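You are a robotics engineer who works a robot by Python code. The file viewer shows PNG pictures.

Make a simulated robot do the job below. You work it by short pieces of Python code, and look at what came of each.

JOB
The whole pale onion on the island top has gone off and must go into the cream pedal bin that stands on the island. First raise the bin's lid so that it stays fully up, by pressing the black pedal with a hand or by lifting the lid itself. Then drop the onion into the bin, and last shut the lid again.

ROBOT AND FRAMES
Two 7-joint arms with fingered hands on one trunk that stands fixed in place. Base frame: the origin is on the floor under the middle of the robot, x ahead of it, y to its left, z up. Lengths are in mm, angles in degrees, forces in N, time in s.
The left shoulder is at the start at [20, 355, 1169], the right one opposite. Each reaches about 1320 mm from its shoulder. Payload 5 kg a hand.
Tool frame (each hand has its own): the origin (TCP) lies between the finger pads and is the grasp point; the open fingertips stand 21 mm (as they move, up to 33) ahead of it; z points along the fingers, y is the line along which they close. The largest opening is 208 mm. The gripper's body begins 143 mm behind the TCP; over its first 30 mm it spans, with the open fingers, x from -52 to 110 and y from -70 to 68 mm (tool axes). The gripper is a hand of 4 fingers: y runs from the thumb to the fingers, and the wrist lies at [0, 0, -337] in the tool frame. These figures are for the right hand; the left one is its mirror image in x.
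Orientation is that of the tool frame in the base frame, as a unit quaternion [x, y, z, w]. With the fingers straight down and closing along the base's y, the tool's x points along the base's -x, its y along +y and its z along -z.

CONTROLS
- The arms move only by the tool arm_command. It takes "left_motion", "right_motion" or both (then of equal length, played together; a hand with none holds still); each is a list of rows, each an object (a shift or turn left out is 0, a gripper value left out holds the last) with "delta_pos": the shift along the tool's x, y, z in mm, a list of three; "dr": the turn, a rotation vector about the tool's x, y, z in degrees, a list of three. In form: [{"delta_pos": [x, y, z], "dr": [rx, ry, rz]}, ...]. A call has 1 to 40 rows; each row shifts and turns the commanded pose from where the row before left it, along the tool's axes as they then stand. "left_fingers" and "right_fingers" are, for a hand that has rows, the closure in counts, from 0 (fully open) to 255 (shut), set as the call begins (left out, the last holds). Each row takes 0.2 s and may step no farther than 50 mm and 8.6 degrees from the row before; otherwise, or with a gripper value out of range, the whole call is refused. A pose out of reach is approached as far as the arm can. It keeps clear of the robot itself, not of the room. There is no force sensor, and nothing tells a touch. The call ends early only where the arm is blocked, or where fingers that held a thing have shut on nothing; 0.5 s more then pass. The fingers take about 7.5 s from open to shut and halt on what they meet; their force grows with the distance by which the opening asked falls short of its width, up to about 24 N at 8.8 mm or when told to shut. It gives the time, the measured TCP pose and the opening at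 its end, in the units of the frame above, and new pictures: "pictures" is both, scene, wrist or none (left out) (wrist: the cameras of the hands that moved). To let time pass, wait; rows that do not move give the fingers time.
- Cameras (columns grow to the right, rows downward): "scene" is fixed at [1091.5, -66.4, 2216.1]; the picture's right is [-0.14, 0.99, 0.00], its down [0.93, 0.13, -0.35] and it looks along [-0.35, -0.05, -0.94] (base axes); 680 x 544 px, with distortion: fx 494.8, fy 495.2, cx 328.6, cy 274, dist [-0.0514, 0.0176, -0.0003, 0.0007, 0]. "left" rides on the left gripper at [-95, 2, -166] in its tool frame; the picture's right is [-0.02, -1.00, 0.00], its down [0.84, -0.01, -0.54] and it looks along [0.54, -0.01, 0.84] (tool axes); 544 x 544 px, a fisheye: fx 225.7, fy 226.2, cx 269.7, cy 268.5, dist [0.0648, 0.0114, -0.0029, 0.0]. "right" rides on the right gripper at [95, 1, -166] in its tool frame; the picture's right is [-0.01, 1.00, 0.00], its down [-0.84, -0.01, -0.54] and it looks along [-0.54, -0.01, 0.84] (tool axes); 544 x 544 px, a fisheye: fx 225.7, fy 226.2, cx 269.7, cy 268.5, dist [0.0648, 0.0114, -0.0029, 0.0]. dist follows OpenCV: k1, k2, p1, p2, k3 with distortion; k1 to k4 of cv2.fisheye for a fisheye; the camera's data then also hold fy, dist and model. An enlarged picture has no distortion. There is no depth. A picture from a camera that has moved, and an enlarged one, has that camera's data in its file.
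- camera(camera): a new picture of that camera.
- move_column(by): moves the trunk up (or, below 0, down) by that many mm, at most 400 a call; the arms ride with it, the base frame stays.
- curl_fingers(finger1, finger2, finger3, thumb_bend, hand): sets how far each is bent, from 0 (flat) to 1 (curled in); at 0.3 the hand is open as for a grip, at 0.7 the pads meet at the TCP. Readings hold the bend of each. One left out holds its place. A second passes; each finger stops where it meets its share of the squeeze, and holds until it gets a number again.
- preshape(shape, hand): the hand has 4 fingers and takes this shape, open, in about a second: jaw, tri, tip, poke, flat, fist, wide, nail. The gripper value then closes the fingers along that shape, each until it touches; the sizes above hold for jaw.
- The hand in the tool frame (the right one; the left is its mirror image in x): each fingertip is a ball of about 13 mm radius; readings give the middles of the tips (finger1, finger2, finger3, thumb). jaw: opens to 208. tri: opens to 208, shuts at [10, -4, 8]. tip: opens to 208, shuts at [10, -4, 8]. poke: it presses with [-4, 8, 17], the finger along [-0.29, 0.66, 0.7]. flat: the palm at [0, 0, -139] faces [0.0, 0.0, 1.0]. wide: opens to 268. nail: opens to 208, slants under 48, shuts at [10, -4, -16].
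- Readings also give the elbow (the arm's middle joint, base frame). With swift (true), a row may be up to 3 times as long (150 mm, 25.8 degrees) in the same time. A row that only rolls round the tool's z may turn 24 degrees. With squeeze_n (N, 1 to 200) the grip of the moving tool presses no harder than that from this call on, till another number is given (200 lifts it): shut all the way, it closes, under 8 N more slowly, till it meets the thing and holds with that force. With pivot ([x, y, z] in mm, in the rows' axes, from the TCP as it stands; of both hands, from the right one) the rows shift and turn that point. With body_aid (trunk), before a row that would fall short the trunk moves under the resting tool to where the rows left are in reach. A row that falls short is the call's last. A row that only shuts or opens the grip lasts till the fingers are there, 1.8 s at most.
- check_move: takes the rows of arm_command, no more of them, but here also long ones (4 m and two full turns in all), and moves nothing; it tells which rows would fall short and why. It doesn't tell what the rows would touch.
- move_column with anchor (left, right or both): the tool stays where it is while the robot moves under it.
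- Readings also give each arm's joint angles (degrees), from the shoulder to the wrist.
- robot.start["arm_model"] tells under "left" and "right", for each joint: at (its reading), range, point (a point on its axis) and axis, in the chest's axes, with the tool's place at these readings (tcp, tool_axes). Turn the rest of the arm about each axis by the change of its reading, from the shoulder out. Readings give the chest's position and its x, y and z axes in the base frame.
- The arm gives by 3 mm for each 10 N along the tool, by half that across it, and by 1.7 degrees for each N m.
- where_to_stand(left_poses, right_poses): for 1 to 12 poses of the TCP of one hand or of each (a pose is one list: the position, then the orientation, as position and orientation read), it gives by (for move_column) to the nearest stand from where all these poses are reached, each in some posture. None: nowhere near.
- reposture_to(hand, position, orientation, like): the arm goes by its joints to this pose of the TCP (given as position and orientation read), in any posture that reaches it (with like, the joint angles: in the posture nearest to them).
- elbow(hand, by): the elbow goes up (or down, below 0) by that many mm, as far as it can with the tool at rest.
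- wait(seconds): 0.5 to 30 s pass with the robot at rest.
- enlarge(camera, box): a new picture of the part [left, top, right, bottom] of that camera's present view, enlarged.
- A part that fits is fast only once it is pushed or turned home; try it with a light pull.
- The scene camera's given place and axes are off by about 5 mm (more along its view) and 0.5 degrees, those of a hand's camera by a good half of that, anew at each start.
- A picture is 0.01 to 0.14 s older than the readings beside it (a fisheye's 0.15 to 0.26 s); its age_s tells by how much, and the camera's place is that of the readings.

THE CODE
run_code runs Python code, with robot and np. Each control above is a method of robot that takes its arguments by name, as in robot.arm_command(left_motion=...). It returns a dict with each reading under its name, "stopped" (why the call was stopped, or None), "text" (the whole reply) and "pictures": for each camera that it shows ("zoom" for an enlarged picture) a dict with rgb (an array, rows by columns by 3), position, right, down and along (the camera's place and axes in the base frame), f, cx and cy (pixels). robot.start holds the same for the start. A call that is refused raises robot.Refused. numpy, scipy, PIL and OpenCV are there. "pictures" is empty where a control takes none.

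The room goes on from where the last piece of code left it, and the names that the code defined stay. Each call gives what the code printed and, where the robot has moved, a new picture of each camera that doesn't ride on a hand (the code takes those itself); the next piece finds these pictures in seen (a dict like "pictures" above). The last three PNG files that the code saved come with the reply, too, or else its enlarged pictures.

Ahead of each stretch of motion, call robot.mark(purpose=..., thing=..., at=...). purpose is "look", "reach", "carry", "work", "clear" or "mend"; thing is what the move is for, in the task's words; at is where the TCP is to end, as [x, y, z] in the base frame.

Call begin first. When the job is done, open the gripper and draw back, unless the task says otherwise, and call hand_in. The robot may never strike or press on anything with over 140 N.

Request:
begin()

```text
The code runs in /workdir/runs/start0.
time: 0.0
left_position: [445.2, 140.6, 1549.2]
left_orientation: [0.07, 0.998, 0.0, 0.0]
left_opening: 207.9
left_shape: jaw
left_bend: [0.3, 0.3, 0.3, 0.3]
left_fingertips: [[-29.5, 117.2, 8.1], [28.9, 117.1, 8.0], [28.5, -116.8, 7.3], [-28.9, -117.2, 7.9]]
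left_joint angles: [166.8, 12.3, -123.1, 66.3, -19.8, 115.2, -50.8]
left_elbow: [159.3, 436.1, 1657.1]
right_position: [487.0, -298.6, 1520.1]
right_orientation: [0.07, 0.998, 0.0, 0.0]
right_opening: 207.7
right_shape: jaw
right_bend: [0.3, 0.3, 0.3, 0.3]
right_fingertips: [[28.8, 116.1, 8.5], [-28.2, 116.7, 9.3], [-28.5, -115.6, 9.3], [28.9, -116.2, 7.0]]
right_joint angles: [167.0, 24.2, -128.8, 72.7, -28.2, 115.2, 135.9]
right_elbow: [150.4, -534.0, 1627.4]
trunk travel left (down, up): [-547.0, 74.0]
chest position: [1.6, 0.4, 1168.8]
chest axes: [[1.0, 0.0, -0.0017], [0.0, 1.0, 0.0], [0.0017, 0.0, 1.0]]
at 0 s; pictures: scene
```

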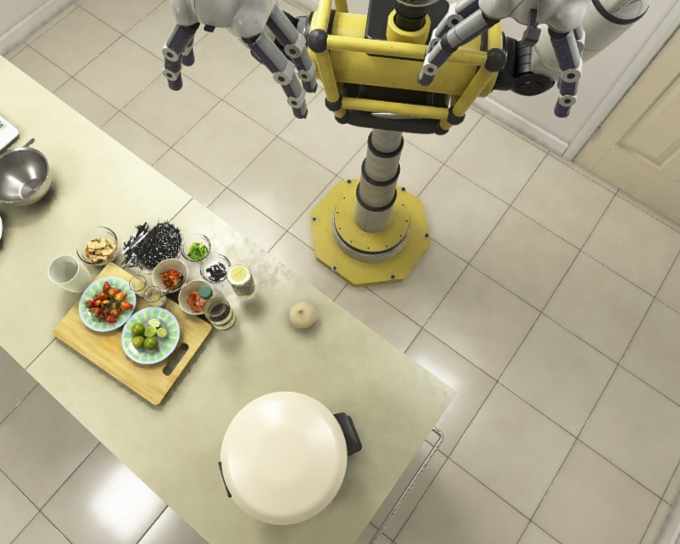

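```python
import numpy as np, cv2
from PIL import Image
print(robot.start.keys())
print(robot.start['arm_model'])
p=robot.start['pictures']['scene']
print({k:v for k,v in p.items() if k!='rgb'})
def save(pic,name):
    Image.fromarray(np.asarray(pic['rgb']).astype(np.uint8)).save(name)
z1=robot.enlarge(camera='scene',box=[200,370,400,544])['pictures']['zoom']; save(z1,'z1.png')
L0=robot.camera(camera='left')['pictures']['left']; save(L0,'L0.png')
R0=robot.camera(camera='right')['pictures']['right']; save(R0,'R0.png')
for q in (z1,L0,R0): print({k:v for k,v in q.items() if k!='rgb'}, q['rgb'].shape)
```

```text
dict_keys(['stopped', 'text', 'time', 'left_position', 'left_orientation', 'left_opening', 'left_shape', 'left_bend', 'left_fingertips', 'left_joint angles', 'left_elbow', 'right_position', 'right_orientation', 'right_opening', 'right_shape', 'right_bend', 'right_fingertips', 'right_joint angles', 'right_elbow', 'trunk travel left (down, up)', 'chest position', 'chest axes', 'pictures', 'arm_model'])
{'left': {'at': [166.77, 12.35, -123.14, 66.35, -19.8, 115.16, -50.81], 'range': [[-66.0, 170.0], [-23.0, 147.0], [-147.0, 147.0], [2.0, 144.0], [-164.0, 164.0], [-115.0, 115.0], [-172.0, 172.0]], 'point': [[20.0, 268.6, 0.0], [20.0, 355.3, 0.0], [54.2, 388.0, 145.4], [155.3, 433.9, 486.4], [246.9, 353.5, 582.3], [443.5, 141.2, 718.7], [443.6, 141.2, 663.7]], 'axis': [[0.0, -1.0, 0.0], [-0.9734, 0.0, 0.2289], [-0.2236, -0.2138, -0.9509], [0.7883, 0.5341, -0.3055], [-0.6147, 0.6635, -0.4265], [0.7332, 0.68, 0.001], [-0.0017, 0.0004, 1.0]], 'slides': [False, False, False, False, False, False, False], 'tcp': [444.1, 141.1, 381.5], 'tool_axes': [[-0.9903, 0.1386, -0.0018], [0.1386, 0.9903, -0.0002], [0.0017, -0.0004, -1.0]]}, 'right': {'at': [166.95, 24.2, -128.8, 72.69,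 -28.18, 115.16, 135.92], 'range': [[-66.0, 170.0], [-23.0, 147.0], [-147.0, 147.0], [2.0, 144.0], [-164.0, 164.0], [-115.0, 115.0], [-172.0, 172.0]], 'point': [[20.0, -268.6, 0.0], [20.0, -355.3, 0.0], [51.5, -418.0, 135.8], [150.4, -537.8, 459.1], [257.4, -476.4, 553.0], [485.5, -298.3, 689.4], [485.6, -298.3, 634.4]], 'axis': [[0.0, -1.0, 0.0], [0.9742, 0.0, -0.2258], [0.206, -0.4099, 0.8886], [-0.7013, 0.5715, 0.4262], [0.7129, 0.5567, 0.4265], [-0.6151, 0.7884, -0.001], [0.0018, 0.0, -1.0]], 'slides': [False, False, False, False, False, False, False], 'tcp': [486.1, -298.3, 352.2], 'tool_axes': [[-0.9904, 0.1384, -0.0017], [0.1384, 0.9904, 0.0003], [0.0018, 0.0, -1.0]]}}
{'position': array([1091.5,  -66.4, 2216.1]), 'right': array([-0.1359,  0.9907,  0.    ]), 'down': array([ 0.9269,  0.1271, -0.3532]), 'along': array([-0.3499, -0.048 , -0.9356]), 'f': 494.8, 'cx': 328.6, 'cy': 274.0, 'fy': 495.2, 'dist': array([-0.0514,  0.0176, -0.0003,  0.0007,  0.    ]), 'model': 'radial', 'age_s': 0.042}
{'position': array([1091.5,  -66.4, 2216.1]), 'right': array([-0.1359,  0.9907,  0.    ]), 'down': array([ 0.9269,  0.1271, -0.3532]), 'along': array([-0.3499, -0.048 , -0.9356]), 'f': 1511.5, 'cx': 429.5, 'cy': -293.9, 'age_s': 0.042} (545, 680, 3)
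{'position': array([ 539.9,  130.3, 1715.8]), 'right': array([-0.1237, -0.9924, -0.    ]), 'down': array([-0.8362,  0.1042,  0.5385]), 'along': array([-0.5344,  0.0666, -0.8426]), 'f': 225.7, 'cx': 269.7, 'cy': 268.5, 'fy': 226.2, 'dist': array([ 0.0648,  0.0114, -0.0029,  0.    ]), 'model': 'fisheye', 'age_s': 0.201} (544, 544, 3)
{'position': array([ 393.2, -283.9, 1686.1]), 'right': array([ 1.524e-01,  9.883e-01, -4.000e-04]), 'down': array([ 0.8337, -0.1283,  0.5371]), 'along': array([ 0.5308, -0.0822, -0.8435]), 'f': 225.7, 'cx': 269.7, 'cy': 268.5, 'fy': 226.2, 'dist': array([ 0.0648,  0.0114, -0.0029,  0.    ]), 'model': 'fisheye', 'age_s': 0.179} (544, 544, 3)
at 0 s; pictures: z1.png, L0.png, R0.png
```

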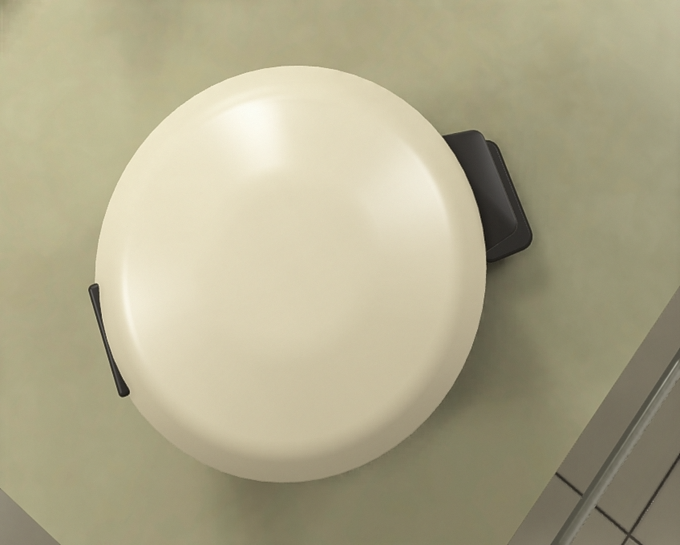

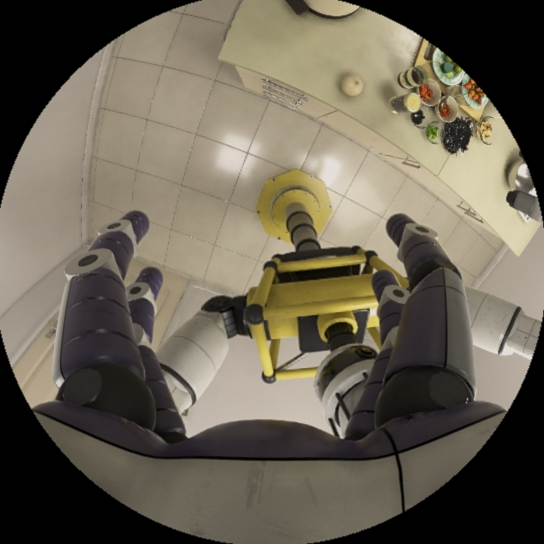

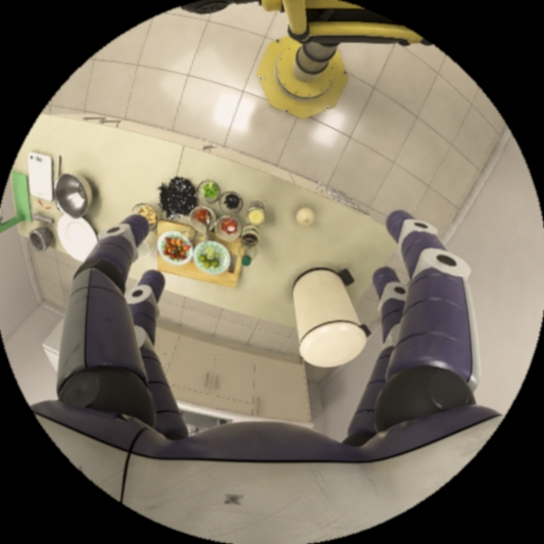

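```python
z2=robot.enlarge(camera='right',box=[275,255,395,375])['pictures']['zoom']; save(z2,'z2.png')
z3=robot.enlarge(camera='left',box=[260,0,400,110])['pictures']['zoom']; save(z3,'z3.png')
z4=robot.enlarge(camera='scene',box=[200,250,350,370])['pictures']['zoom']; save(z4,'z4.png')
for q in (z2,z3,z4): print({k:v for k,v in q.items() if k!='rgb'}, q['rgb'].shape)
```

```text
{'position': array([ 393.2, -283.9, 1686.1]), 'right': array([ 1.524e-01,  9.883e-01, -4.000e-04]), 'down': array([ 0.8337, -0.1283,  0.5371]), 'along': array([ 0.5308, -0.0822, -0.8435]), 'f': 872.7, 'cx': -20.8, 'cy': 60.8, 'age_s': 0.179} (544, 544, 3)
{'position': array([ 539.9,  130.3, 1715.8]), 'right': array([-0.1237, -0.9924, -0.    ]), 'down': array([-0.8362,  0.1042,  0.5385]), 'along': array([-0.5344,  0.0666, -0.8426]), 'f': 245.7, 'cx': 16.9, 'cy': 526.8, 'age_s': 0.201} (544, 544, 3)
{'position': array([1091.5,  -66.4, 2216.1]), 'right': array([-0.1359,  0.9907,  0.    ]), 'down': array([ 0.9269,  0.1271, -0.3532]), 'along': array([-0.3499, -0.048 , -0.9356]), 'f': 2231.6, 'cx': 583.2, 'cy': 109.0, 'age_s': 0.042} (545, 680, 3)
at 0 s; pictures: z2.png, z3.png, z4.png
```

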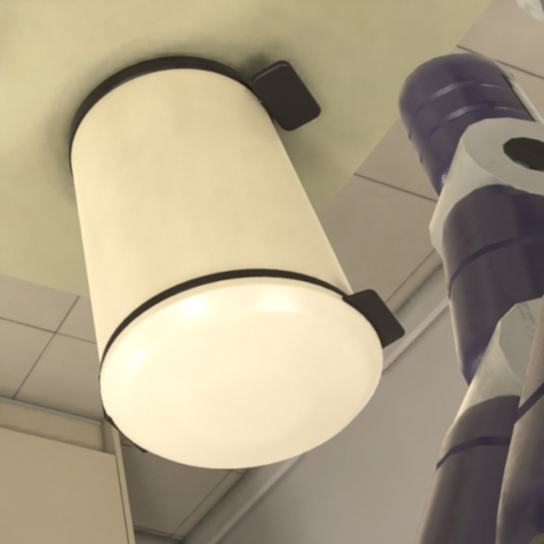

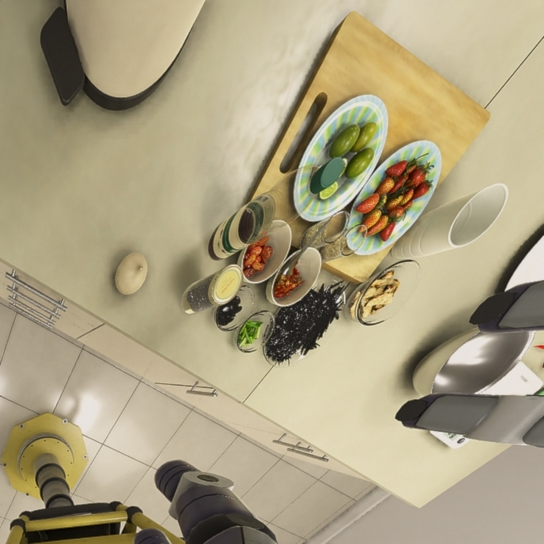

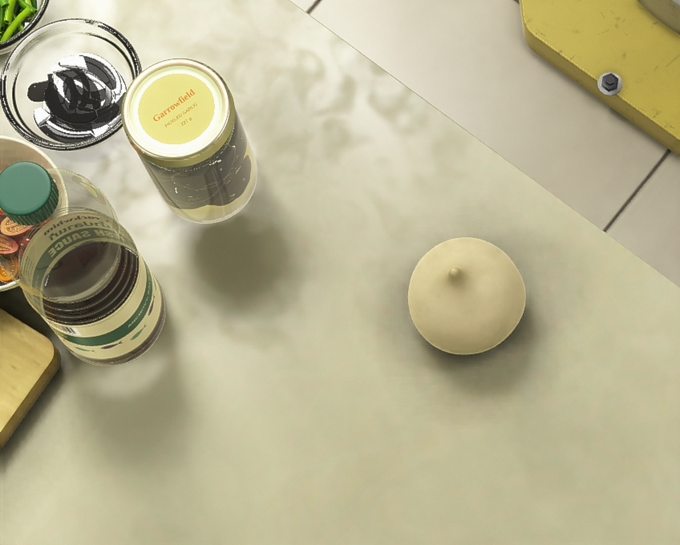

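```python
def ray(p,u,v):
    fx=p['f']; fy=p.get('fy',fx)
    K=np.array([[fx,0,p['cx']],[0,fy,p['cy']],[0,0,1.]])
    pt=np.array([[[u,v]]],float)
    m=p.get('model')
    if m=='fisheye': x,y=cv2.fisheye.undistortPoints(pt,K,np.array(p['dist'],float))[0,0]
    elif m=='radial': x,y=cv2.undistortPoints(pt,K,np.array(p['dist'],float))[0,0]
    else: x,y=(u-p['cx'])/fx,(v-p['cy'])/fy
    d=np.array(p['along'])+x*np.array(p['right'])+y*np.array(p['down'])
    return np.array(p['position'],float),d/np.linalg.norm(d)
def tri(*obs):
    A=np.zeros((3,3));b=np.zeros(3);rs=[ray(*o) for o in obs]
    for o,d in rs:
        M=np.eye(3)-np.outer(d,d);A+=M;b+=M@o
    X=np.linalg.solve(A,b)
    return X.round(1),[round(float(np.linalg.norm(np.cross(X-o,d))),1) for o,d in rs]
def onz(p,u,v,z):
    o,d=ray(p,u,v);return o+d*(z-o[2])/d[2]
def proj(p,X):
    X=np.atleast_2d(np.array(X,float))-p['position']
    C=np.stack([X@p['right'],X@p['down'],X@p['along']],1)
    fx=p['f']; fy=p.get('fy',fx)
    K=np.array([[fx,0,p['cx']],[0,fy,p['cy']],[0,0,1.]])
    m=p.get('model')
    if m=='fisheye': return cv2.fisheye.projectPoints(C[None],np.zeros(3),np.zeros(3),K,np.array(p['dist'],float))[0][0]
    return cv2.projectPoints(C,np.zeros(3),np.zeros(3),K,np.array(p['dist'],float) if m else None)[0][:,0]
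zo_r=robot.enlarge(camera='right',box=[280,190,330,240])['pictures']['zoom']; save(zo_r,'a.png')
zo_l=robot.enlarge(camera='left',box=[327,60,377,110])['pictures']['zoom']; save(zo_l,'b.png')
zt=robot.enlarge(camera='scene',box=[300,395,400,475])['pictures']['zoom']; save(zt,'c.png')
print('onion',tri((z4,467,296),(z3,131,273),(R0,305,215)))
print('tab1',tri((z1,481,130),(z2,373,289)))
print('tab2',tri((z1,518,226),(z2,405,333)))
print('ped1',tri((z1,496,141),(z2,286,60),(z3,65,107)))
print('ped2',tri((z1,534,243),(z2,322,112),(z3,39,37)))
```

```text
onion (array([ 709.8, -191.3,  823. ]), [3.6, 3.8, 3.6])
tab1 (array([ 995.1,  -42.9, 1168.8]), [2.0, 2.0])
tab2 (array([1052.3,  -11.6, 1171.4]), [1.8, 1.8])
ped1 (array([972.6, -21.6, 845. ]), [2.5, 2.5, 2.6])
ped2 (array([1052.2,   22.7,  845.5]), [4.4, 2.9, 3.7])
at 0 s; pictures: a.png, b.png, c.png
```

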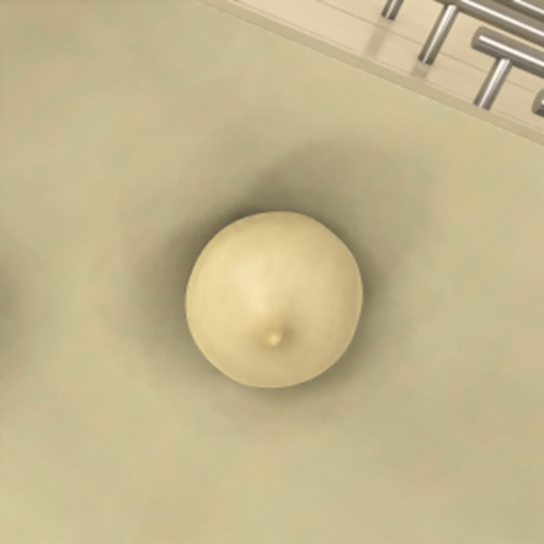

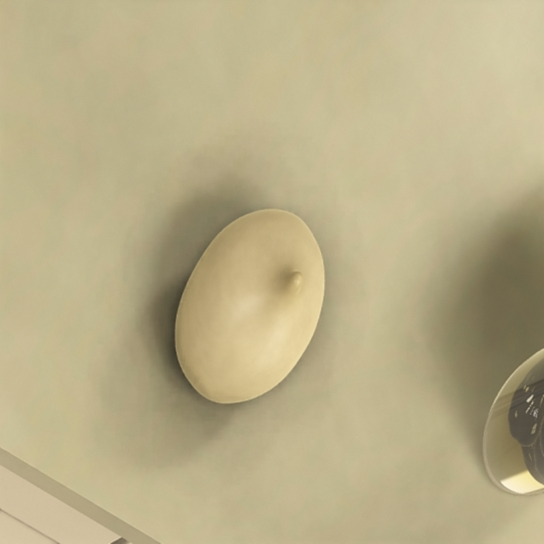

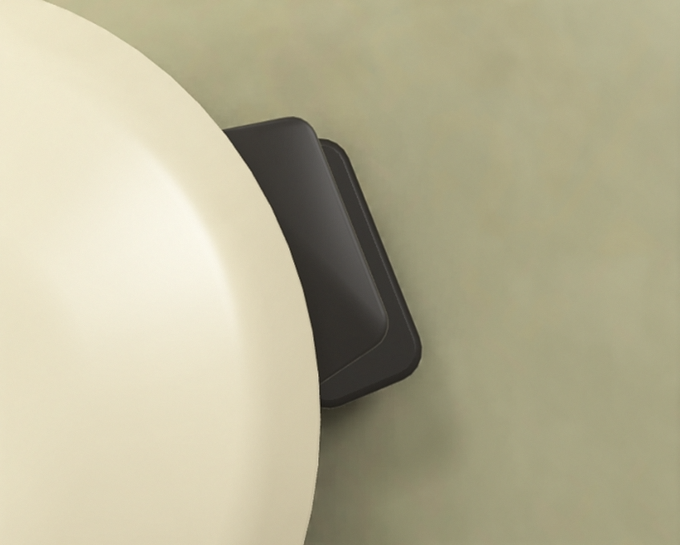

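```python
print('onion',tri((z4,467,296),(zo_r,274,299),(zo_l,249,308)))
print('onion tip',tri((z4,454,271),(zo_r,274,340),(zo_l,297,276)))
zp_r=robot.enlarge(camera='right',box=[320,255,370,305])['pictures']['zoom']; save(zp_r,'a.png')
zt_r=robot.enlarge(camera='right',box=[295,305,375,385])['pictures']['zoom']; save(zt_r,'b.png')
zp_l=robot.enlarge(camera='left',box=[205,0,335,90])['pictures']['zoom']; save(zp_l,'c.png')
```

```text
onion (array([ 711.2, -189.2,  832.2]), [4.7, 2.8, 2.5])
onion tip (array([ 710.4, -195.3,  881.1]), [4.6, 2.3, 2.8])
at 0 s; pictures: a.png, b.png, c.png
```

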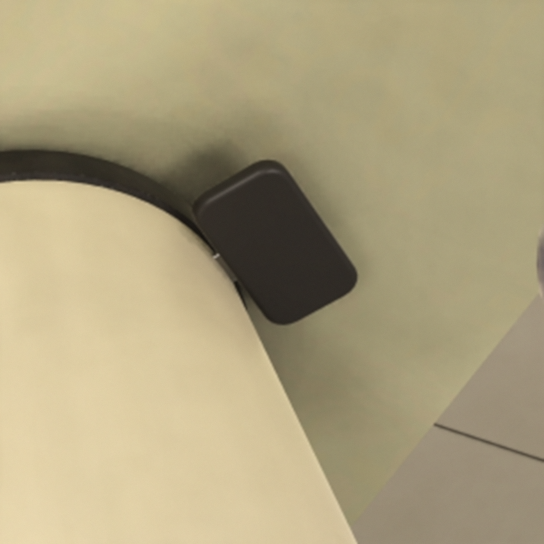

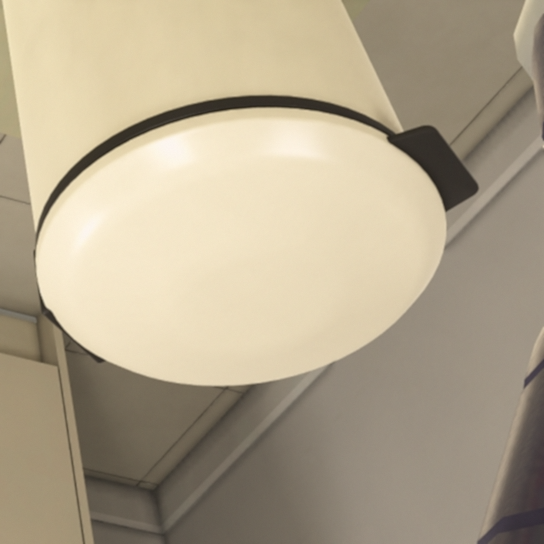

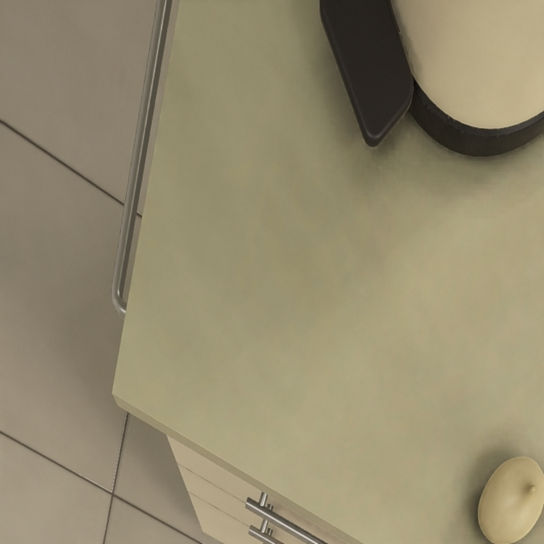

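```python
from scipy.optimize import least_squares
from scipy.spatial.transform import Rotation as Rot, Slerp
zc=robot.enlarge(camera='scene',box=[400,350,500,430])['pictures']['zoom']; save(zc,'a.png')
S0=p
print('corner',tri((S0,456.5,393),(zp_l,112,394)))
print('seam',tri((S0,192.5,198),(z3,243,403)))
print('hinge1',tri((z1,94,286),(zt_r,46,312)))
print('hinge2',tri((z1,124,394),(zt_r,101,361)))
print('tab1',tri((zt,309,120),(zt_r,433,127)))
print('tab2',tri((zt,386,333),(zt_r,478,190)))
print('ped1',tri((zt,339,143),(zp_r,273,162),(zp_l,372,143)))
print('ped2',tri((zt,420,364),(zp_r,357,281)))
for uv in [(273,162),(357,281),(279,325),(193,207)]: print(onz(zp_r,*uv,842))
def fitc(P):
    P=np.array(P)[:,:2]
    r=least_squares(lambda c:np.linalg.norm(P-c[:2],axis=1)-c[2],[*P.mean(0),100]);return r.x.round(1),np.abs(r.fun).max().round(1)
for z in (1160,1170,1180):
    print(z,fitc([onz(z1,*uv,z) for uv in [(300,66),(95,272),(287,482),(487,260),(444,137),(131,398)]]),
      fitc([onz(zt_r,*uv,z) for uv in [(36,262),(262,107),(388,139),(446,222),(100,158)]]))
for z in (795,805,815):
    print(z,fitc([onz(z2,*uv,z) for uv in [(69,150),(85,97),(125,67),(183,55),(240,72)]]),fitc([onz(z3,*uv,z) for uv in [(84,92),(115,110),(150,94),(100,107),(135,105)]]))
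```

```text
corner (array([867.5, 273.1, 793.1]), [4.5, 4.5])
seam (array([ 350.2, -622.6,  782.4]), [0.5, 0.5])
hinge1 (array([1126. , -277.3, 1175.4]), [2.0, 2.0])
hinge2 (array([1185.5, -245. , 1174.6]), [2.2, 2.2])
tab1 (array([ 996.1,  -42.6, 1169.6]), [2.0, 2.0])
tab2 (array([1053.9,  -12.1, 1171.1]), [2.2, 2.2])
ped1 (array([974.3, -22.3, 845.3]), [2.5, 1.6, 2.0])
ped2 (array([1051.8,   18.9,  851. ]), [2.9, 2.9])
[978.03095802 -19.93717041 842.        ]
[1058.07868206   24.99914918  842.        ]
[1080.65165911  -13.49629974  842.        ]
[999.08514914 -58.58650012 842.        ]
1160 (array([1096.2, -157. ,  128. ]), np.float64(0.6)) (array([1103.4, -150.1,  128.5]), np.float64(2.2))
1170 (array([1096.2, -156.1,  126.8]), np.float64(0.6)) (array([1089.9, -152.6,  126. ]), np.float64(2.1))
1180 (array([1096.1, -155.3,  125.6]), np.float64(0.6)) (array([1076.4, -155.2,  123.6]), np.float64(2.1))
795 (array([1107.8, -149.8,  127.3]), np.float64(0.8)) (array([1102.7, -152.2,  126.7]), np.float64(0.6))
805 (array([1099.8, -151.3,  125.9]), np.float64(0.7)) (array([1096.6, -149.2,  125.3]), np.float64(0.6))
815 (array([1091.7, -152.8,  124.4]), np.float64(0.7)) (array([1090.5, -146.1,  123.9]), np.float64(0.6))
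at 0 s; pictures: a.png
```

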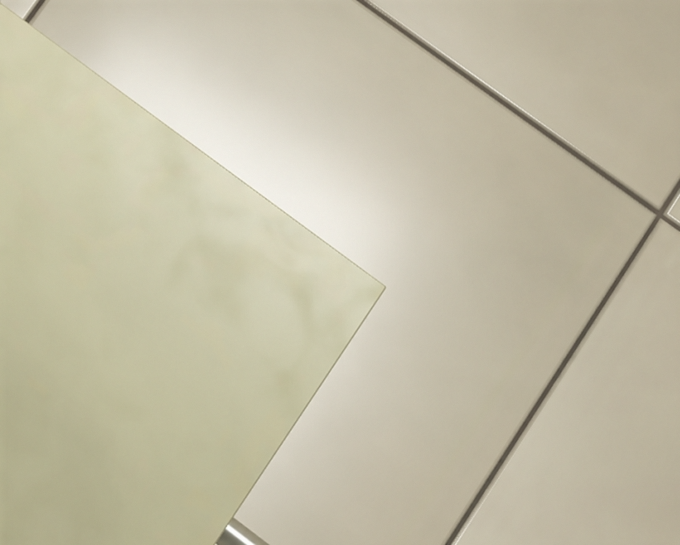

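```python
robot.mark(purpose='reach',thing='black pedal of the bin',at=[1015,-10,880])
st=robot.preshape(shape='poke',hand='left')
print(st['text'])
a=robot.enlarge(camera='scene',box=[400,0,620,150])['pictures']['zoom']; save(a,'a.png')
L1=robot.camera(camera='left')['pictures']['left']; save(L1,'b.png')
```

```text
time: 1.6
left_position: [445.3, 140.4, 1549.1]
left_orientation: [0.07, 0.998, 0.0, -0.001]
left_opening: 0.0
left_shape: poke
left_bend: [0.78, 0.8, 0.8, 0.3]
left_fingertips: [[-28.8, 19.7, -45.4], [28.5, 16.3, -46.8], [29.2, -15.4, -47.2], [-0.9, -0.6, 7.0]]
left_joint angles: [166.7, 12.3, -123.1, 66.3, -19.8, 115.2, -50.8]
left_elbow: [155.9, 434.8, 1653.4]
right_position: [487.1, -298.7, 1520.1]
right_orientation: [0.07, 0.998, 0.0, 0.0]
right_opening: 207.7
right_shape: jaw
right_bend: [0.3, 0.3, 0.3, 0.3]
right_fingertips: [[28.8, 116.1, 8.5], [-28.2, 116.7, 9.3], [-28.5, -115.6, 9.3], [28.9, -116.2, 7.0]]
right_joint angles: [167.0, 24.2, -128.8, 72.7, -28.2, 115.2, 135.9]
right_elbow: [150.4, -534.0, 1627.4]
trunk travel left (down, up): [-547.0, 74.0]
chest position: [1.7, 0.3, 1168.8]
chest axes: [[1.0, 0.0, -0.0017], [0.0, 1.0, 0.0001], [0.0017, -0.0001, 1.0]]
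at 2 s; pictures: scene, a.png, b.png
```

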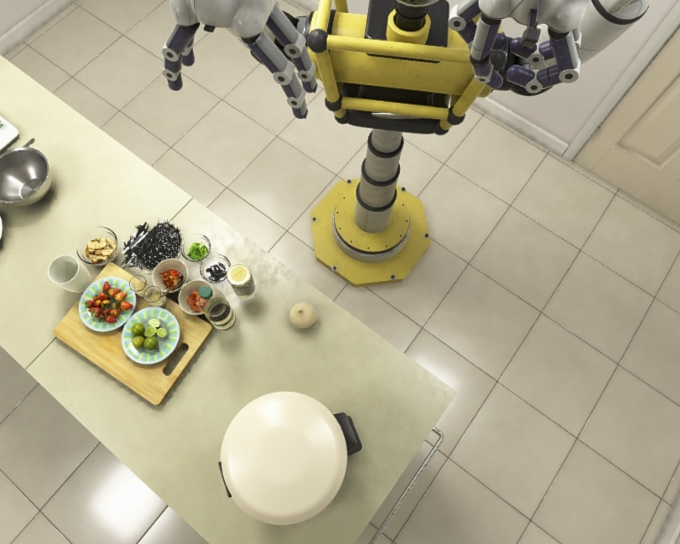

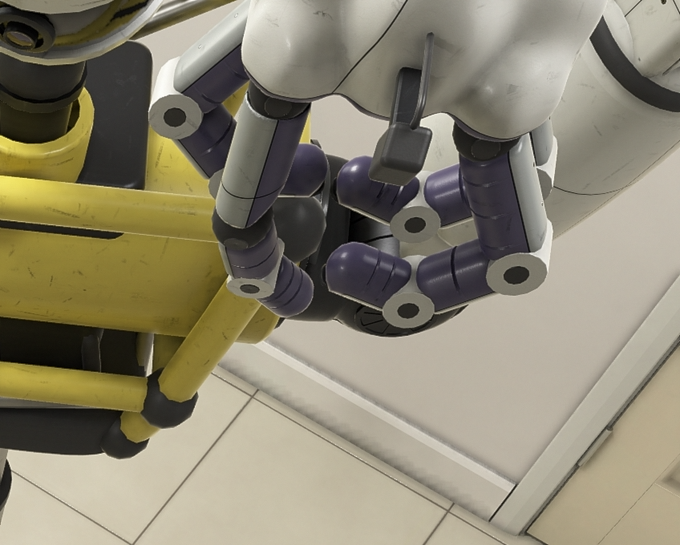

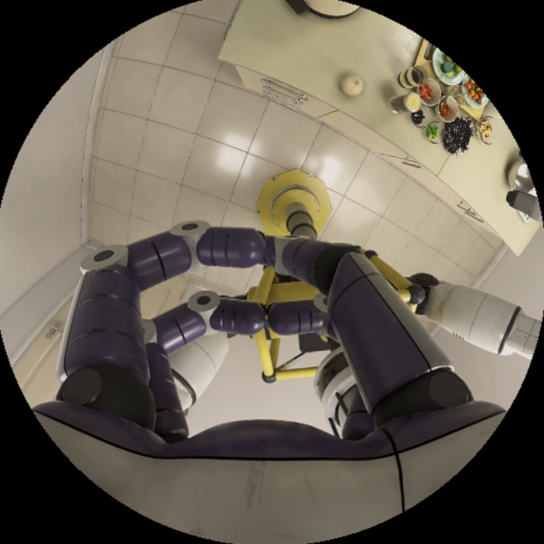

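```python
print('jar top',tri((z4,177,109),(z3,226,284)))
print('bottle cap',tri((z4,25,189),(z3,333,171)))
C=np.array([1094,-153,0.]); Fw=np.array([-0.478,0.878,0]); Fw/=np.linalg.norm(Fw); Hx=np.array([Fw[1],-Fw[0],0]); Z=np.array([0,0,1.])
def B(r,h,z): return C+r*Fw+h*Hx+z*Z
def toB(X): X=np.array(X)-C; return np.array([X@Fw,X@Hx,X[2]]).round(1)
for n,X in dict(p1=[975,-21.5,845],p2=[1054,22,845],p3=[1078,-14,845],p4=[997,-59,845],t1=[996,-42.6,1170],t2=[1054,-12,1171],h1=[1126,-277,1175],h2=[1185.5,-245,1175]).items(): print(n,toB(X))
def pose(st,h): return np.array(st[h+'_position'],float),Rot.from_quat(st[h+'_orientation'])
def rows_from(poses):
    rows=[]
    for (p0,r0),(p1,r1) in zip(poses[:-1],poses[1:]):
        rows.append({'delta_pos':[float(v) for v in r0.inv().apply(p1-p0)],'dr':[float(v) for v in np.degrees((r0.inv()*r1).as_rotvec())]})
    return rows
def ease(n,a=0.25):
    t=(np.arange(n)+.5)/n; v=np.minimum(1,np.minimum(t,1-t)/a); s=np.r_[0,np.cumsum(v)]; return s/s[-1]
def bez(pts,t):
    P=[np.array(q,float) for q in pts]
    while len(P)>1: P=[a*(1-t)+b*t for a,b in zip(P[:-1],P[1:])]
    return P[0]
def path(pts,r0,r1,n,rs=(0,1)):
    T=np.linspace(0,1,400); P=np.array([bez(pts,t) for t in T]); s=np.r_[0,np.cumsum(np.linalg.norm(np.diff(P,axis=0),axis=1))]
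    s=s/s[-1] if s[-1]>0 else T
    sl=Slerp([0,1],Rot.concatenate([r0,r1]))
    return [(bez(pts,np.interp(e,s,T)),sl(float(np.clip((e-rs[0])/(rs[1]-rs[0]),0,1)))) for e in ease(n)]
def mx(rows): return max(np.linalg.norm(r['delta_pos']) for r in rows).round(1),max(np.linalg.norm(r['dr']) for r in rows).round(1)
def down(yaw): return Rot.from_euler('z',yaw,degrees=True)*Rot.from_matrix(np.diag([-1.,1,-1]))
# left press orientation
RL=Rot.from_rotvec(np.cross(-Z,-Fw)*np.radians(38))*down(-8-14)
print(RL.as_matrix().round(2), 'up in tool',RL.inv().apply(Z).round(2))
PL=B(158,0,890)
for n,q in dict(tip=[-1,-1,7],f1=[-29,20,-45],f2=[29,16,-46],f3=[29,-15,-47],k2=[29,55,-42],k2b=[29,92,-62],k3=[29,-92,-62],k1=[-29,92,-62],tk=[-25,-65,-65],cam=[-110,0,-166],body=[-56,-70,-143],wrist=[0,0,-337]).items():
    b=toB(B(155,0,830)+RL.apply(q)); print(n,b,np.hypot(*b[:2]).round(0))
pl,rl=pose(st,'left'); pr,rr=pose(st,'right')
ON=np.array([711,-191,834.]); RR=down(15)
rowsL=rows_from(path([pl,[850,120,1250],PL+[-20,35,120],PL],rl,RL,28))
rowsR=rows_from(path([pr,[680,-205,1200],ON+[0,0,120]],rr,RR,28))
print(mx(rowsL),mx(rowsR))
print(robot.check_move(left_motion=rowsL,right_motion=rowsR)['text'])
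```

```text
jar top (array([ 645.4, -378.7,  926.2]), [3.1, 3.1])
bottle cap (array([ 748.1, -420.1, 1061.1]), [1.2, 1.2])
p1 [172.4 -41.6 845. ]
p2 [172.8  48.5 845. ]
p3 [129.7  52.4 845. ]
p4 [128.9 -40.2 845. ]
t1 [ 143.8  -33.3 1170. ]
t2 [ 143.    32.3 1171. ]
h1 [-124.2  -31.2 1175. ]
h2 [-124.6   36.4 1175. ]
[[-0.85  0.44  0.29]
 [ 0.23  0.81 -0.54]
 [-0.48 -0.39 -0.79]] up in tool [-0.48 -0.39 -0.79]
tip [ 1.496e+02 -1.000e-01  8.254e+02] 150.0
f1 [175.1  33.9 871.4] 178.0
f2 [209.   -6.1 846.2] 209.0
f3 [194.1 -30.  859.1] 196.0
k2 [226.   24.1 827.8] 227.0
k2b [256.9  52.6 829.1] 262.0
k3 [164.8 -89.5 901. ] 188.0
k1 [221.6  89.5 856.7] 239.0
tk [147.3 -34.3 918.5] 151.0
cam [ 190.3   69.9 1013.1] 203.0
body [173.9 -18.5 996.7] 175.0
wrist [ 362.5    0.  1095.6] 362.0
(np.float64(43.1), np.float64(1.9)) (np.float64(29.7), np.float64(1.1))
every row is in reach
left fingertips at the last pose, as now bent (base frame): [[1040.0, 22.0, 935.0], [989.0, 32.0, 909.0], [975.0, 6.0, 922.0], [1023.0, -18.0, 888.0]]
right fingertips at the last pose, as now bent (base frame): [[653.0, -86.0, 946.0], [709.0, -71.0, 946.0], [769.0, -295.0, 946.0], [713.0, -311.0, 947.0]]
at 2 s; pictures: scene
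```

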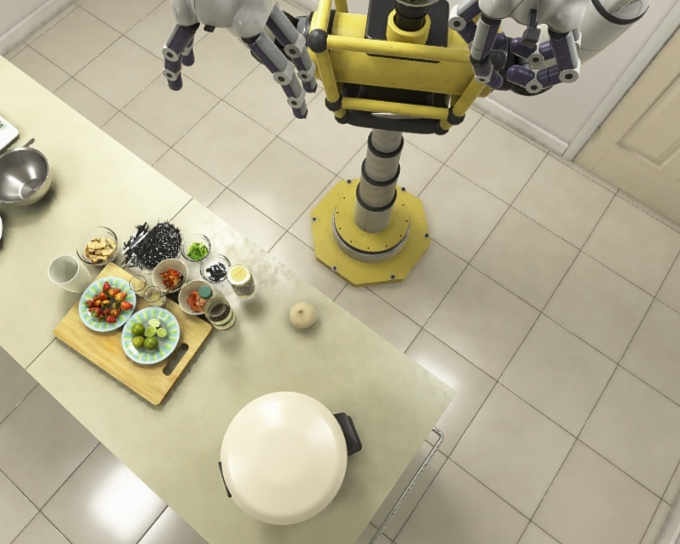

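```python
for n,uv1,uv2 in [('k1 dist',(409,311),(190,228)),('k1 prox',(516,275),(105,256)),('k2 dist',(413,225),(204,300)),('th prox',(240,222),(335,268)),('th dist',(254,280),(282,250)),('tip1',(347,264),(250,247))]:
    X,e=tri((a,*uv1),(L1,*uv2)); print(n,rl.inv().apply(X-pl).round(0),e)
pts=dict(tip=([-1,-1,7],13),f1=([-29,20,-45],13),k2=([29,56,-42],18),k2b=([29,92,-62],21),k3=([29,-92,-62],21),td=([-13,-28,-21],16),tk=([-25,-55,-60],21),cam=([-110,0,-166],10),body=([-56,-74,-143],0),body2=([-56,-74,-221],0),wrist=([0,0,-337],65))
for t,yaw in [(38,-22),(32,-30),(30,-30),(32,-40),(30,-22),(34,-45)]:
    R_=Rot.from_rotvec(np.cross(-Z,-Fw)*np.radians(t))*down(yaw)
    P_=B(156,3,830)-R_.apply([-1,-1,7])
    out=[]
    for n,(q,r) in pts.items():
        b=toB(P_+R_.apply(q)); out.append(f"{n}:{np.hypot(*b[:2])-r-123:.0f}/{b[2]-r-817:.0f}")
    print(t,yaw,' '.join(out), np.linalg.norm(P_+R_.apply([0,0,-337])-[20,355,1169]).round())
```

```text
k1 dist [-43.  51. -40.] [0.4, 0.4]
k1 prox [-44.  90. -77.] [0.4, 0.4]
k2 dist [ -3.  42. -58.] [1.8, 1.8]
th prox [-14. -44. -42.] [2.9, 2.9]
th dist [  6. -17.  18.] [8.0, 8.0]
tip1 [-38.  12. -56.] [0.8, 0.8]
38 -22 tip:20/0 f1:49/46 k2:94/-3 k2b:125/-4 k3:48/68 td:14/35 tk:13/77 cam:77/191 body:56/186 body2:104/247 wrist:181/218 921.0
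32 -30 tip:20/0 f1:40/51 k2:91/7 k2b:120/11 k3:52/62 td:12/34 tk:9/75 cam:47/199 body:43/185 body2:84/251 wrist:152/239 939.0
30 -30 tip:20/0 f1:38/52 k2:90/10 k2b:119/15 k3:50/63 td:11/33 tk:7/74 cam:40/199 body:37/185 body2:76/253 wrist:141/245 946.0
32 -40 tip:20/0 f1:35/54 k2:87/11 k2b:113/18 k3:66/53 td:15/32 tk:16/71 cam:35/203 body:52/182 body2:93/248 wrist:151/239 939.0
30 -22 tip:20/0 f1:43/49 k2:93/8 k2b:124/11 k3:38/69 td:8/34 tk:2/76 cam:52/195 body:32/187 body2:71/255 wrist:141/245 946.0
34 -45 tip:20/0 f1:35/55 k2:85/10 k2b:110/18 k3:74/48 td:18/31 tk:23/69 cam:37/205 body:63/178 body2:105/243 wrist:161/232 933.0
at 2 s; pictures: none, as the robot has not moved
```

```python
RL=Rot.from_rotvec(np.cross(-Z,-Fw)*np.radians(31))*down(-42)
TIP=np.array([-1,-1,7.])
PL=B(160,3,888)-RL.apply(TIP)
pa=path([pl,[850,140,1250],PL+[-30,55,130],PL],rl,RL,28,rs=(0,0.85))
def clear_bin(pa,pts):
    m=[]
    for P_,R_ in pa:
        d=[]
        for n,(q,r) in pts.items():
            b=toB(P_+R_.apply(q)); d.append(max(np.hypot(*b[:2])-(148 if b[2]>1120 else 124),b[2]-1200)-r)
        m.append(round(min(d)))
    return m
print(clear_bin(pa,pts))
rowsL=rows_from(pa); rowsR=rows_from(path([pr,[690,-200,1200],ON+[0,0,110]],rr,RR,28))
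print(mx(rowsL),mx(rowsR))
c=robot.check_move(left_motion=rowsL,right_motion=rowsR)['text']; print(c)
if 'every row is in reach' in c and min(clear_bin(pa,pts))>10:
    robot.mark(purpose='reach',thing='black pedal of the bin (left hand) and the onion (right hand)',at=[float(v) for v in PL])
    st=robot.arm_command(left_motion=rowsL,right_motion=rowsR,right_fingers=95,pictures='wrist')
    print(st['text'])
    L2=robot.camera(camera='left')['pictures']['left']; save(L2,'a.png')
    R2=robot.camera(camera='right')['pictures']['right']; save(R2,'b.png')
```

```text
[492, 490, 486, 477, 466, 450, 431, 405, 378, 351, 324, 298, 272, 247, 223, 199, 174, 143, 123, 106, 89, 73, 57, 41, 29, 30, 23, 19, 18]
(np.float64(43.0), np.float64(2.6)) (np.float64(30.2), np.float64(1.1))
every row is in reach
left fingertips at the last pose, as now bent (base frame): [[1042.0, 14.0, 946.0], [1000.0, 43.0, 919.0], [977.0, 21.0, 924.0], [1022.0, -9.0, 890.0]]
right fingertips at the last pose, as now bent (base frame): [[653.0, -86.0, 936.0], [709.0, -71.0, 936.0], [769.0, -295.0, 936.0], [714.0, -311.0, 937.0]]
time: 7.6
left_position: [1018.7, -5.1, 896.0]
left_orientation: [0.345, 0.9, -0.174, 0.203]
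left_opening: 0.0
left_shape: poke
left_bend: [0.81, 0.8, 0.8, 0.31]
left_fingertips: [[-28.8, 17.5, -52.9], [28.6, 17.8, -53.0], [29.2, -17.7, -52.1], [0.6, -0.2, 7.7]]
left_joint angles: [99.1, 6.1, -113.0, 42.8, -50.3, 55.5, -105.1]
left_elbow: [527.5, 375.9, 1235.5]
right_position: [710.8, -190.9, 944.4]
right_orientation: [-0.132, 0.991, -0.002, -0.001]
right_opening: 128.9
right_shape: jaw
right_bend: [0.45, 0.45, 0.45, 0.45]
right_fingertips: [[29.0, 78.3, 8.6], [-29.9, 78.2, 8.2], [-28.6, -78.0, 8.5], [29.3, -78.4, 8.1]]
right_joint angles: [124.2, 24.6, -125.3, 94.6, -59.2, 71.1, 129.7]
right_elbow: [424.9, -538.6, 1418.5]
left joints allow a turn about the tool's z of: [70.0, -290.0]
right joints allow a turn about the tool's z of: [50.0, -310.0]
trunk travel left (down, up): [-547.0, 74.0]
chest position: [1.6, 0.5, 1168.9]
chest axes: [[1.0, 0.0, -0.0017], [0.0, 1.0, -0.0001], [0.0017, 0.0001, 1.0]]
at 8 s; pictures: scene, a.png, b.png
```

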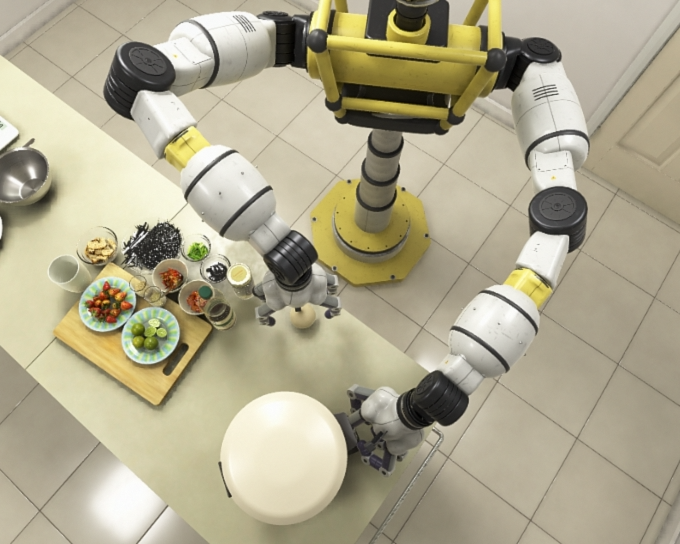

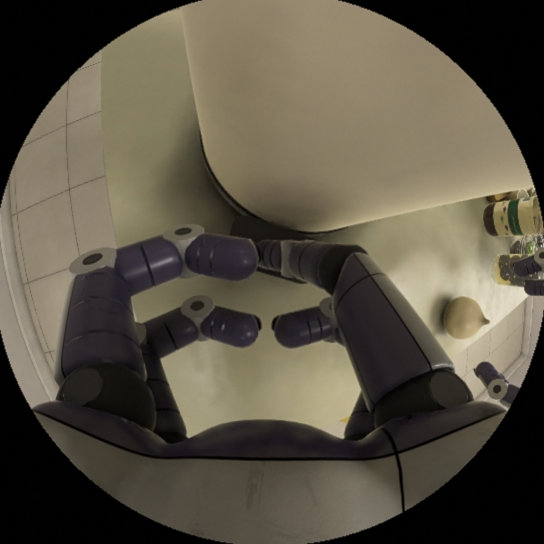

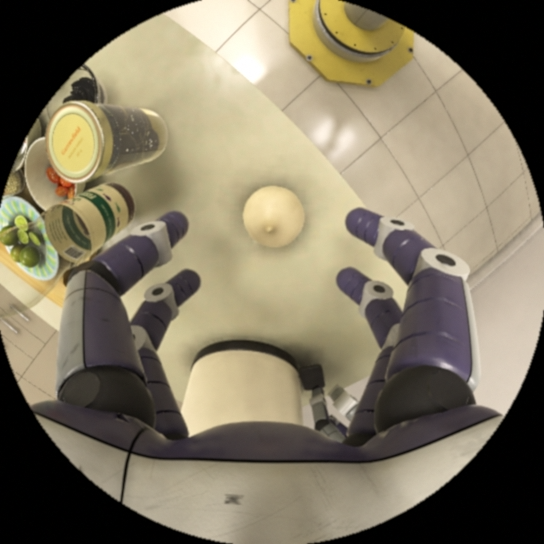

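```python
y1=robot.enlarge(camera='right',box=[275,345,365,435])['pictures']['zoom']; save(y1,'a.png')
y2=robot.enlarge(camera='right',box=[229,171,319,261])['pictures']['zoom']; save(y2,'b.png')
y3=robot.enlarge(camera='left',box=[215,190,335,310])['pictures']['zoom']; save(y3,'c.png')
pl,rl=pose(st,'left'); tipw=pl+rl.apply(st['left_fingertips'][3]); print(tipw,toB(tipw),proj(y1,tipw),proj(y3,tipw))
for X in ([975,-21.5,845],[1054,22,845],[1078,-14,845],[997,-59,845]): print(proj(y1,X),proj(y3,X))
print(tri((R2,273.5,216),(L2,463,317),(zo_r,274,299),(zo_l,249,308)))
print(tri((R2,269,230),(L2,488,321),(zo_r,274,340),(zo_l,297,276)))
```

```text
[1020.04207954   -8.39866468  889.14378867] [162.4   4.2 889.1] [[236.8087153  231.11168079]] [[254.05793497 293.78691233]]
[[227.42607989  75.44372455]] [[377.78359764 387.48551399]]
[[251.33856117 182.71239121]] [[ 31.96718278 280.68898812]]
[[167.1948729  198.01623828]] [[ 70.04673706 102.4804226 ]]
[[133.09649757  91.21661642]] [[423.43727225 223.55787062]]
(array([ 708.3, -185.8,  844.3]), [1.9, 1.3, 2.1, 3.2])
(array([ 708.2, -191.5,  891.4]), [2.3, 1.4, 2.9, 3.0])
at 8 s; pictures: a.png, b.png, c.png
```

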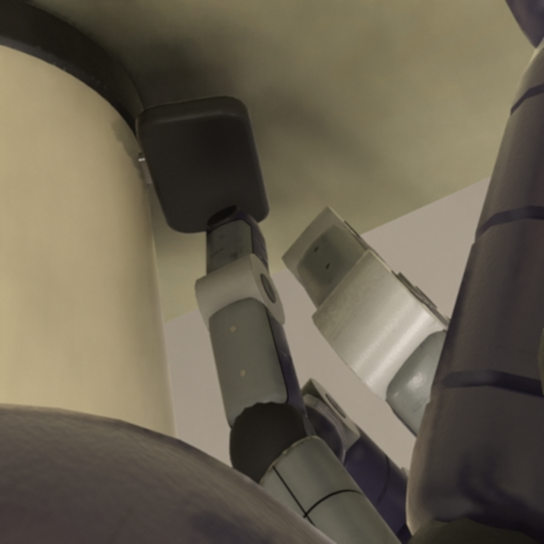

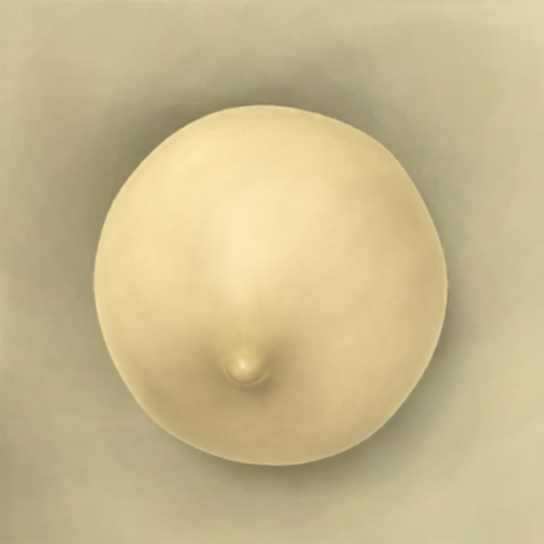

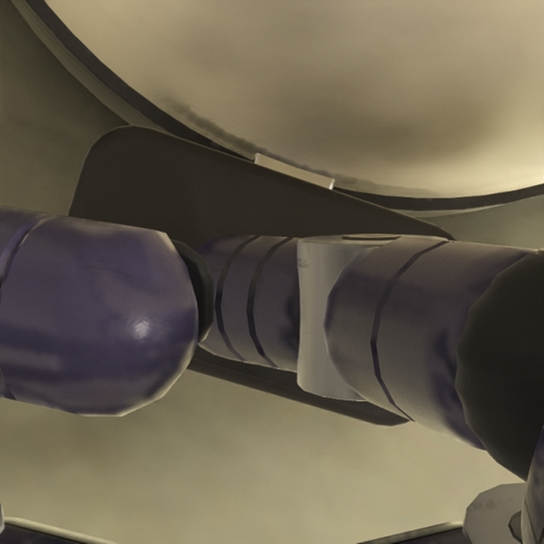

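```python
for n,obs in dict(p1=[(y1,241,99),(y3,402,424),(zp_r,273,162)],p3=[(y1,176,229),(y3,112,128),(zp_r,279,325)],p4=[(y1,139,113),(zp_r,193,207)],p2=[(y1,267,217),(zp_r,357,281)],lev=[(y1,141,160),(y3,333,183),(zp_r,215,256)]).items():
    X,e=tri(*obs); print(n,X,toB(X),e)
X,e=tri((y1,176,229),(y3,112,128));print(toB(X),e)
X,e=tri((y1,141,160),(y3,333,183));print(toB(X),e)
y4=robot.enlarge(camera='left',box=[430,282,500,352])['pictures']['zoom']; save(y4,'a.png')
print(tri((y2,270,285),(L2,463,317)),tri((y2,243,368),(L2,488,321)), 355/y2['f'])
```

```text
p1 [968.5 -20.8 858. ] [176.1 -47.  858. ] [2.2, 3.3, 4.0]
p3 [1065.3  -16.9  864.1] [133.3  39.9 864.1] [2.6, 2.7, 3.7]
p4 [981.2 -64.6 866.5] [131.6 -56.8 866.5] [0.6, 0.6]
p2 [1032.4   13.8  874. ] [176.   25.7 874. ] [0.7, 0.7]
lev [1022.1  -48.   857.9] [126.6 -12.9 857.9] [3.3, 3.2, 3.9]
[134.5  41.1 866. ] [1.5, 1.5]
[127.8 -11.2 860.1] [2.1, 2.1]
(array([ 708.9, -185.9,  846.2]), [0.5, 0.5]) (array([ 709.3, -190.9,  893.3]), [1.1, 1.1]) 0.27851875098069984
at 8 s; pictures: a.png
```

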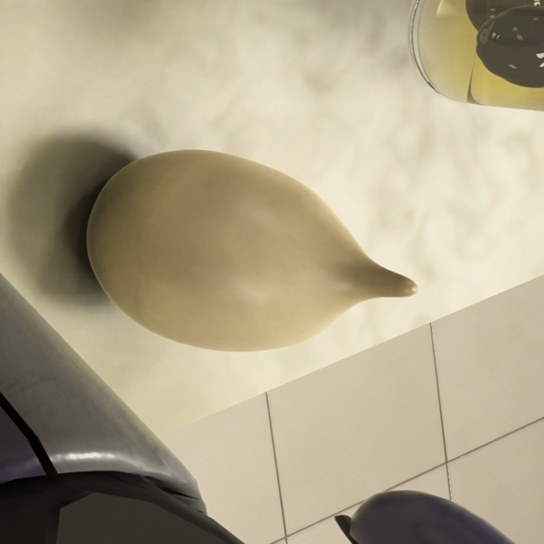

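```python
cmdL=(PL.copy(),RL)
def goL(P1,R1,n,via=[],**k):
    global cmdL,st
    rows=rows_from(path([cmdL[0],*via,P1],cmdL[1],R1,n))
    st=robot.arm_command(left_motion=rows,**k); cmdL=(np.array(P1,float),R1)
    print(st['stopped'],{q:st[q] for q in st if q.startswith('left_')}, 'cmd',np.round(P1,1))
P1=PL-3*Fw-5*Hx-28*Z
robot.mark(purpose='work',thing='black pedal of the bin',at=[float(v) for v in P1])
goL(P1,RL,8,via=[PL-3*Fw-5*Hx-6*Z])
y1=robot.enlarge(camera='right',box=[275,345,365,435])['pictures']['zoom']; save(y1,'a.png')
w1=robot.enlarge(camera='scene',box=[170,370,400,544])['pictures']['zoom']; save(w1,'b.png')
```

```text
None {'left_position': [1015.8, -9.7, 873.7], 'left_orientation': [0.343, 0.9, -0.174, 0.204], 'left_opening': 0.0, 'left_shape': 'poke', 'left_bend': [0.81, 0.8, 0.8, 0.3], 'left_fingertips': [[-28.8, 17.5, -52.9], [28.6, 17.8, -53.0], [29.2, -17.7, -52.1], [0.6, 0.6, 8.5]], 'left_joint angles': [98.3, 5.9, -114.5, 43.3, -49.4, 53.6, -105.3], 'left_elbow': [530.2, 372.7, 1227.5]} cmd [1015.5  -11.6  865.3]
at 10 s; pictures: scene, a.png, b.png
```

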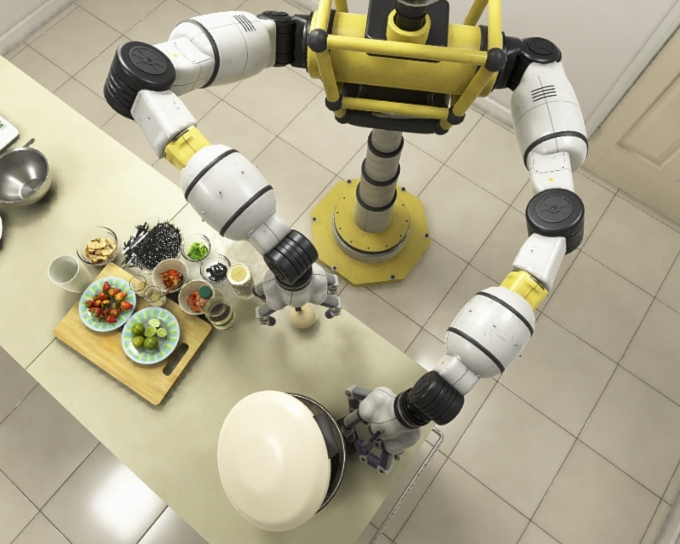

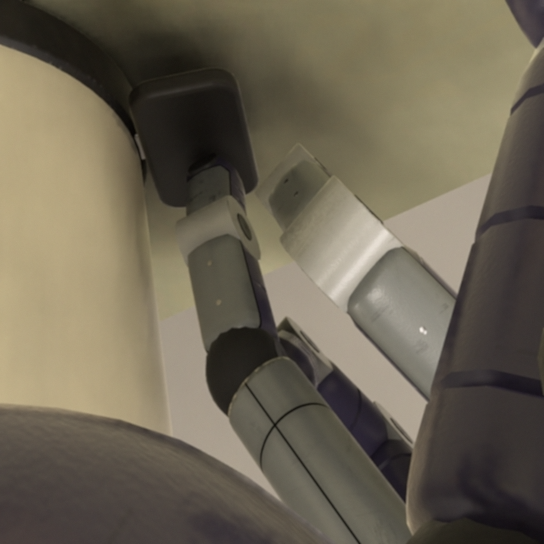

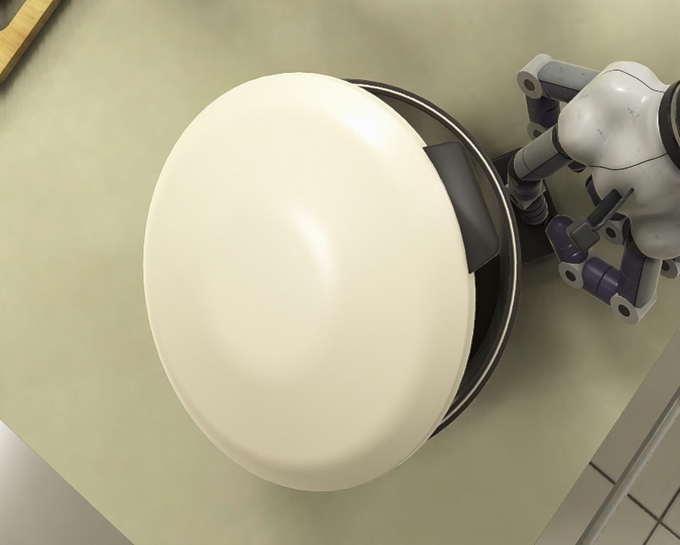

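```python
def lidpt(r,h,z,a):
    a=np.radians(a); dr=r+124.4; dz=z-1175
    return B(-124.4+dr*np.cos(a)-dz*np.sin(a),h,1175+dr*np.sin(a)+dz*np.cos(a))
t1=toB(onz(zt,309,120,1171)); t2=toB(onz(zt,386,333,1171))
def lidang(pic,uv1,uv2):
    A=np.arange(-2,125,0.5); e=[np.linalg.norm(proj(pic,[lidpt(*t1,a),lidpt(*t2,a)])-np.array([uv1,uv2])) for a in A]
    return A[np.argmin(e)],min(e)
print(lidang(w1,(459,143),(500,251)))
pl,rl=pose(st,'left'); print(toB(pl+rl.apply(st['left_fingertips'][3])))
X0=onz(y1,241,99,862)
for dz in (0,8,10,12,14): print(dz,proj(y1,X0-dz*Z))
```

```text
(np.float64(34.0), np.float64(2.939486321940744))
[1.595e+02 2.000e-01 8.660e+02]
0 [[240.99761667  98.98685498]]
8 [[237.36718659  82.23417965]]
10 [[236.47758744  78.12911075]]
12 [[235.59502082  74.0564935 ]]
14 [[234.71940364  70.01594462]]
at 10 s; pictures: none, as the robot has not moved
```

```python
P2=P1-20*Z
robot.mark(purpose='work',thing='black pedal of the bin',at=[float(v) for v in P2])
goL(P2,RL,7)
y1=robot.enlarge(camera='right',box=[275,335,365,425])['pictures']['zoom']; save(y1,'a.png')
w1=robot.enlarge(camera='scene',box=[140,360,400,544])['pictures']['zoom']; save(w1,'b.png')
```

```text
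None {'left_position': [1017.7, -9.0, 858.9], 'left_orientation': [0.344, 0.9, -0.174, 0.205], 'left_opening': 0.0, 'left_shape': 'poke', 'left_bend': [0.81, 0.8, 0.8, 0.31], 'left_fingertips': [[-28.8, 17.5, -52.9], [28.6, 17.8, -53.0], [29.2, -17.7, -52.1], [0.0, 0.4, 8.0]], 'left_joint angles': [97.2, 5.9, -114.4, 43.2, -49.9, 52.6, -105.6], 'left_elbow': [528.0, 372.5, 1217.0]} cmd [1015.5  -11.6  845.3]
at 12 s; pictures: scene, a.png, b.png
```

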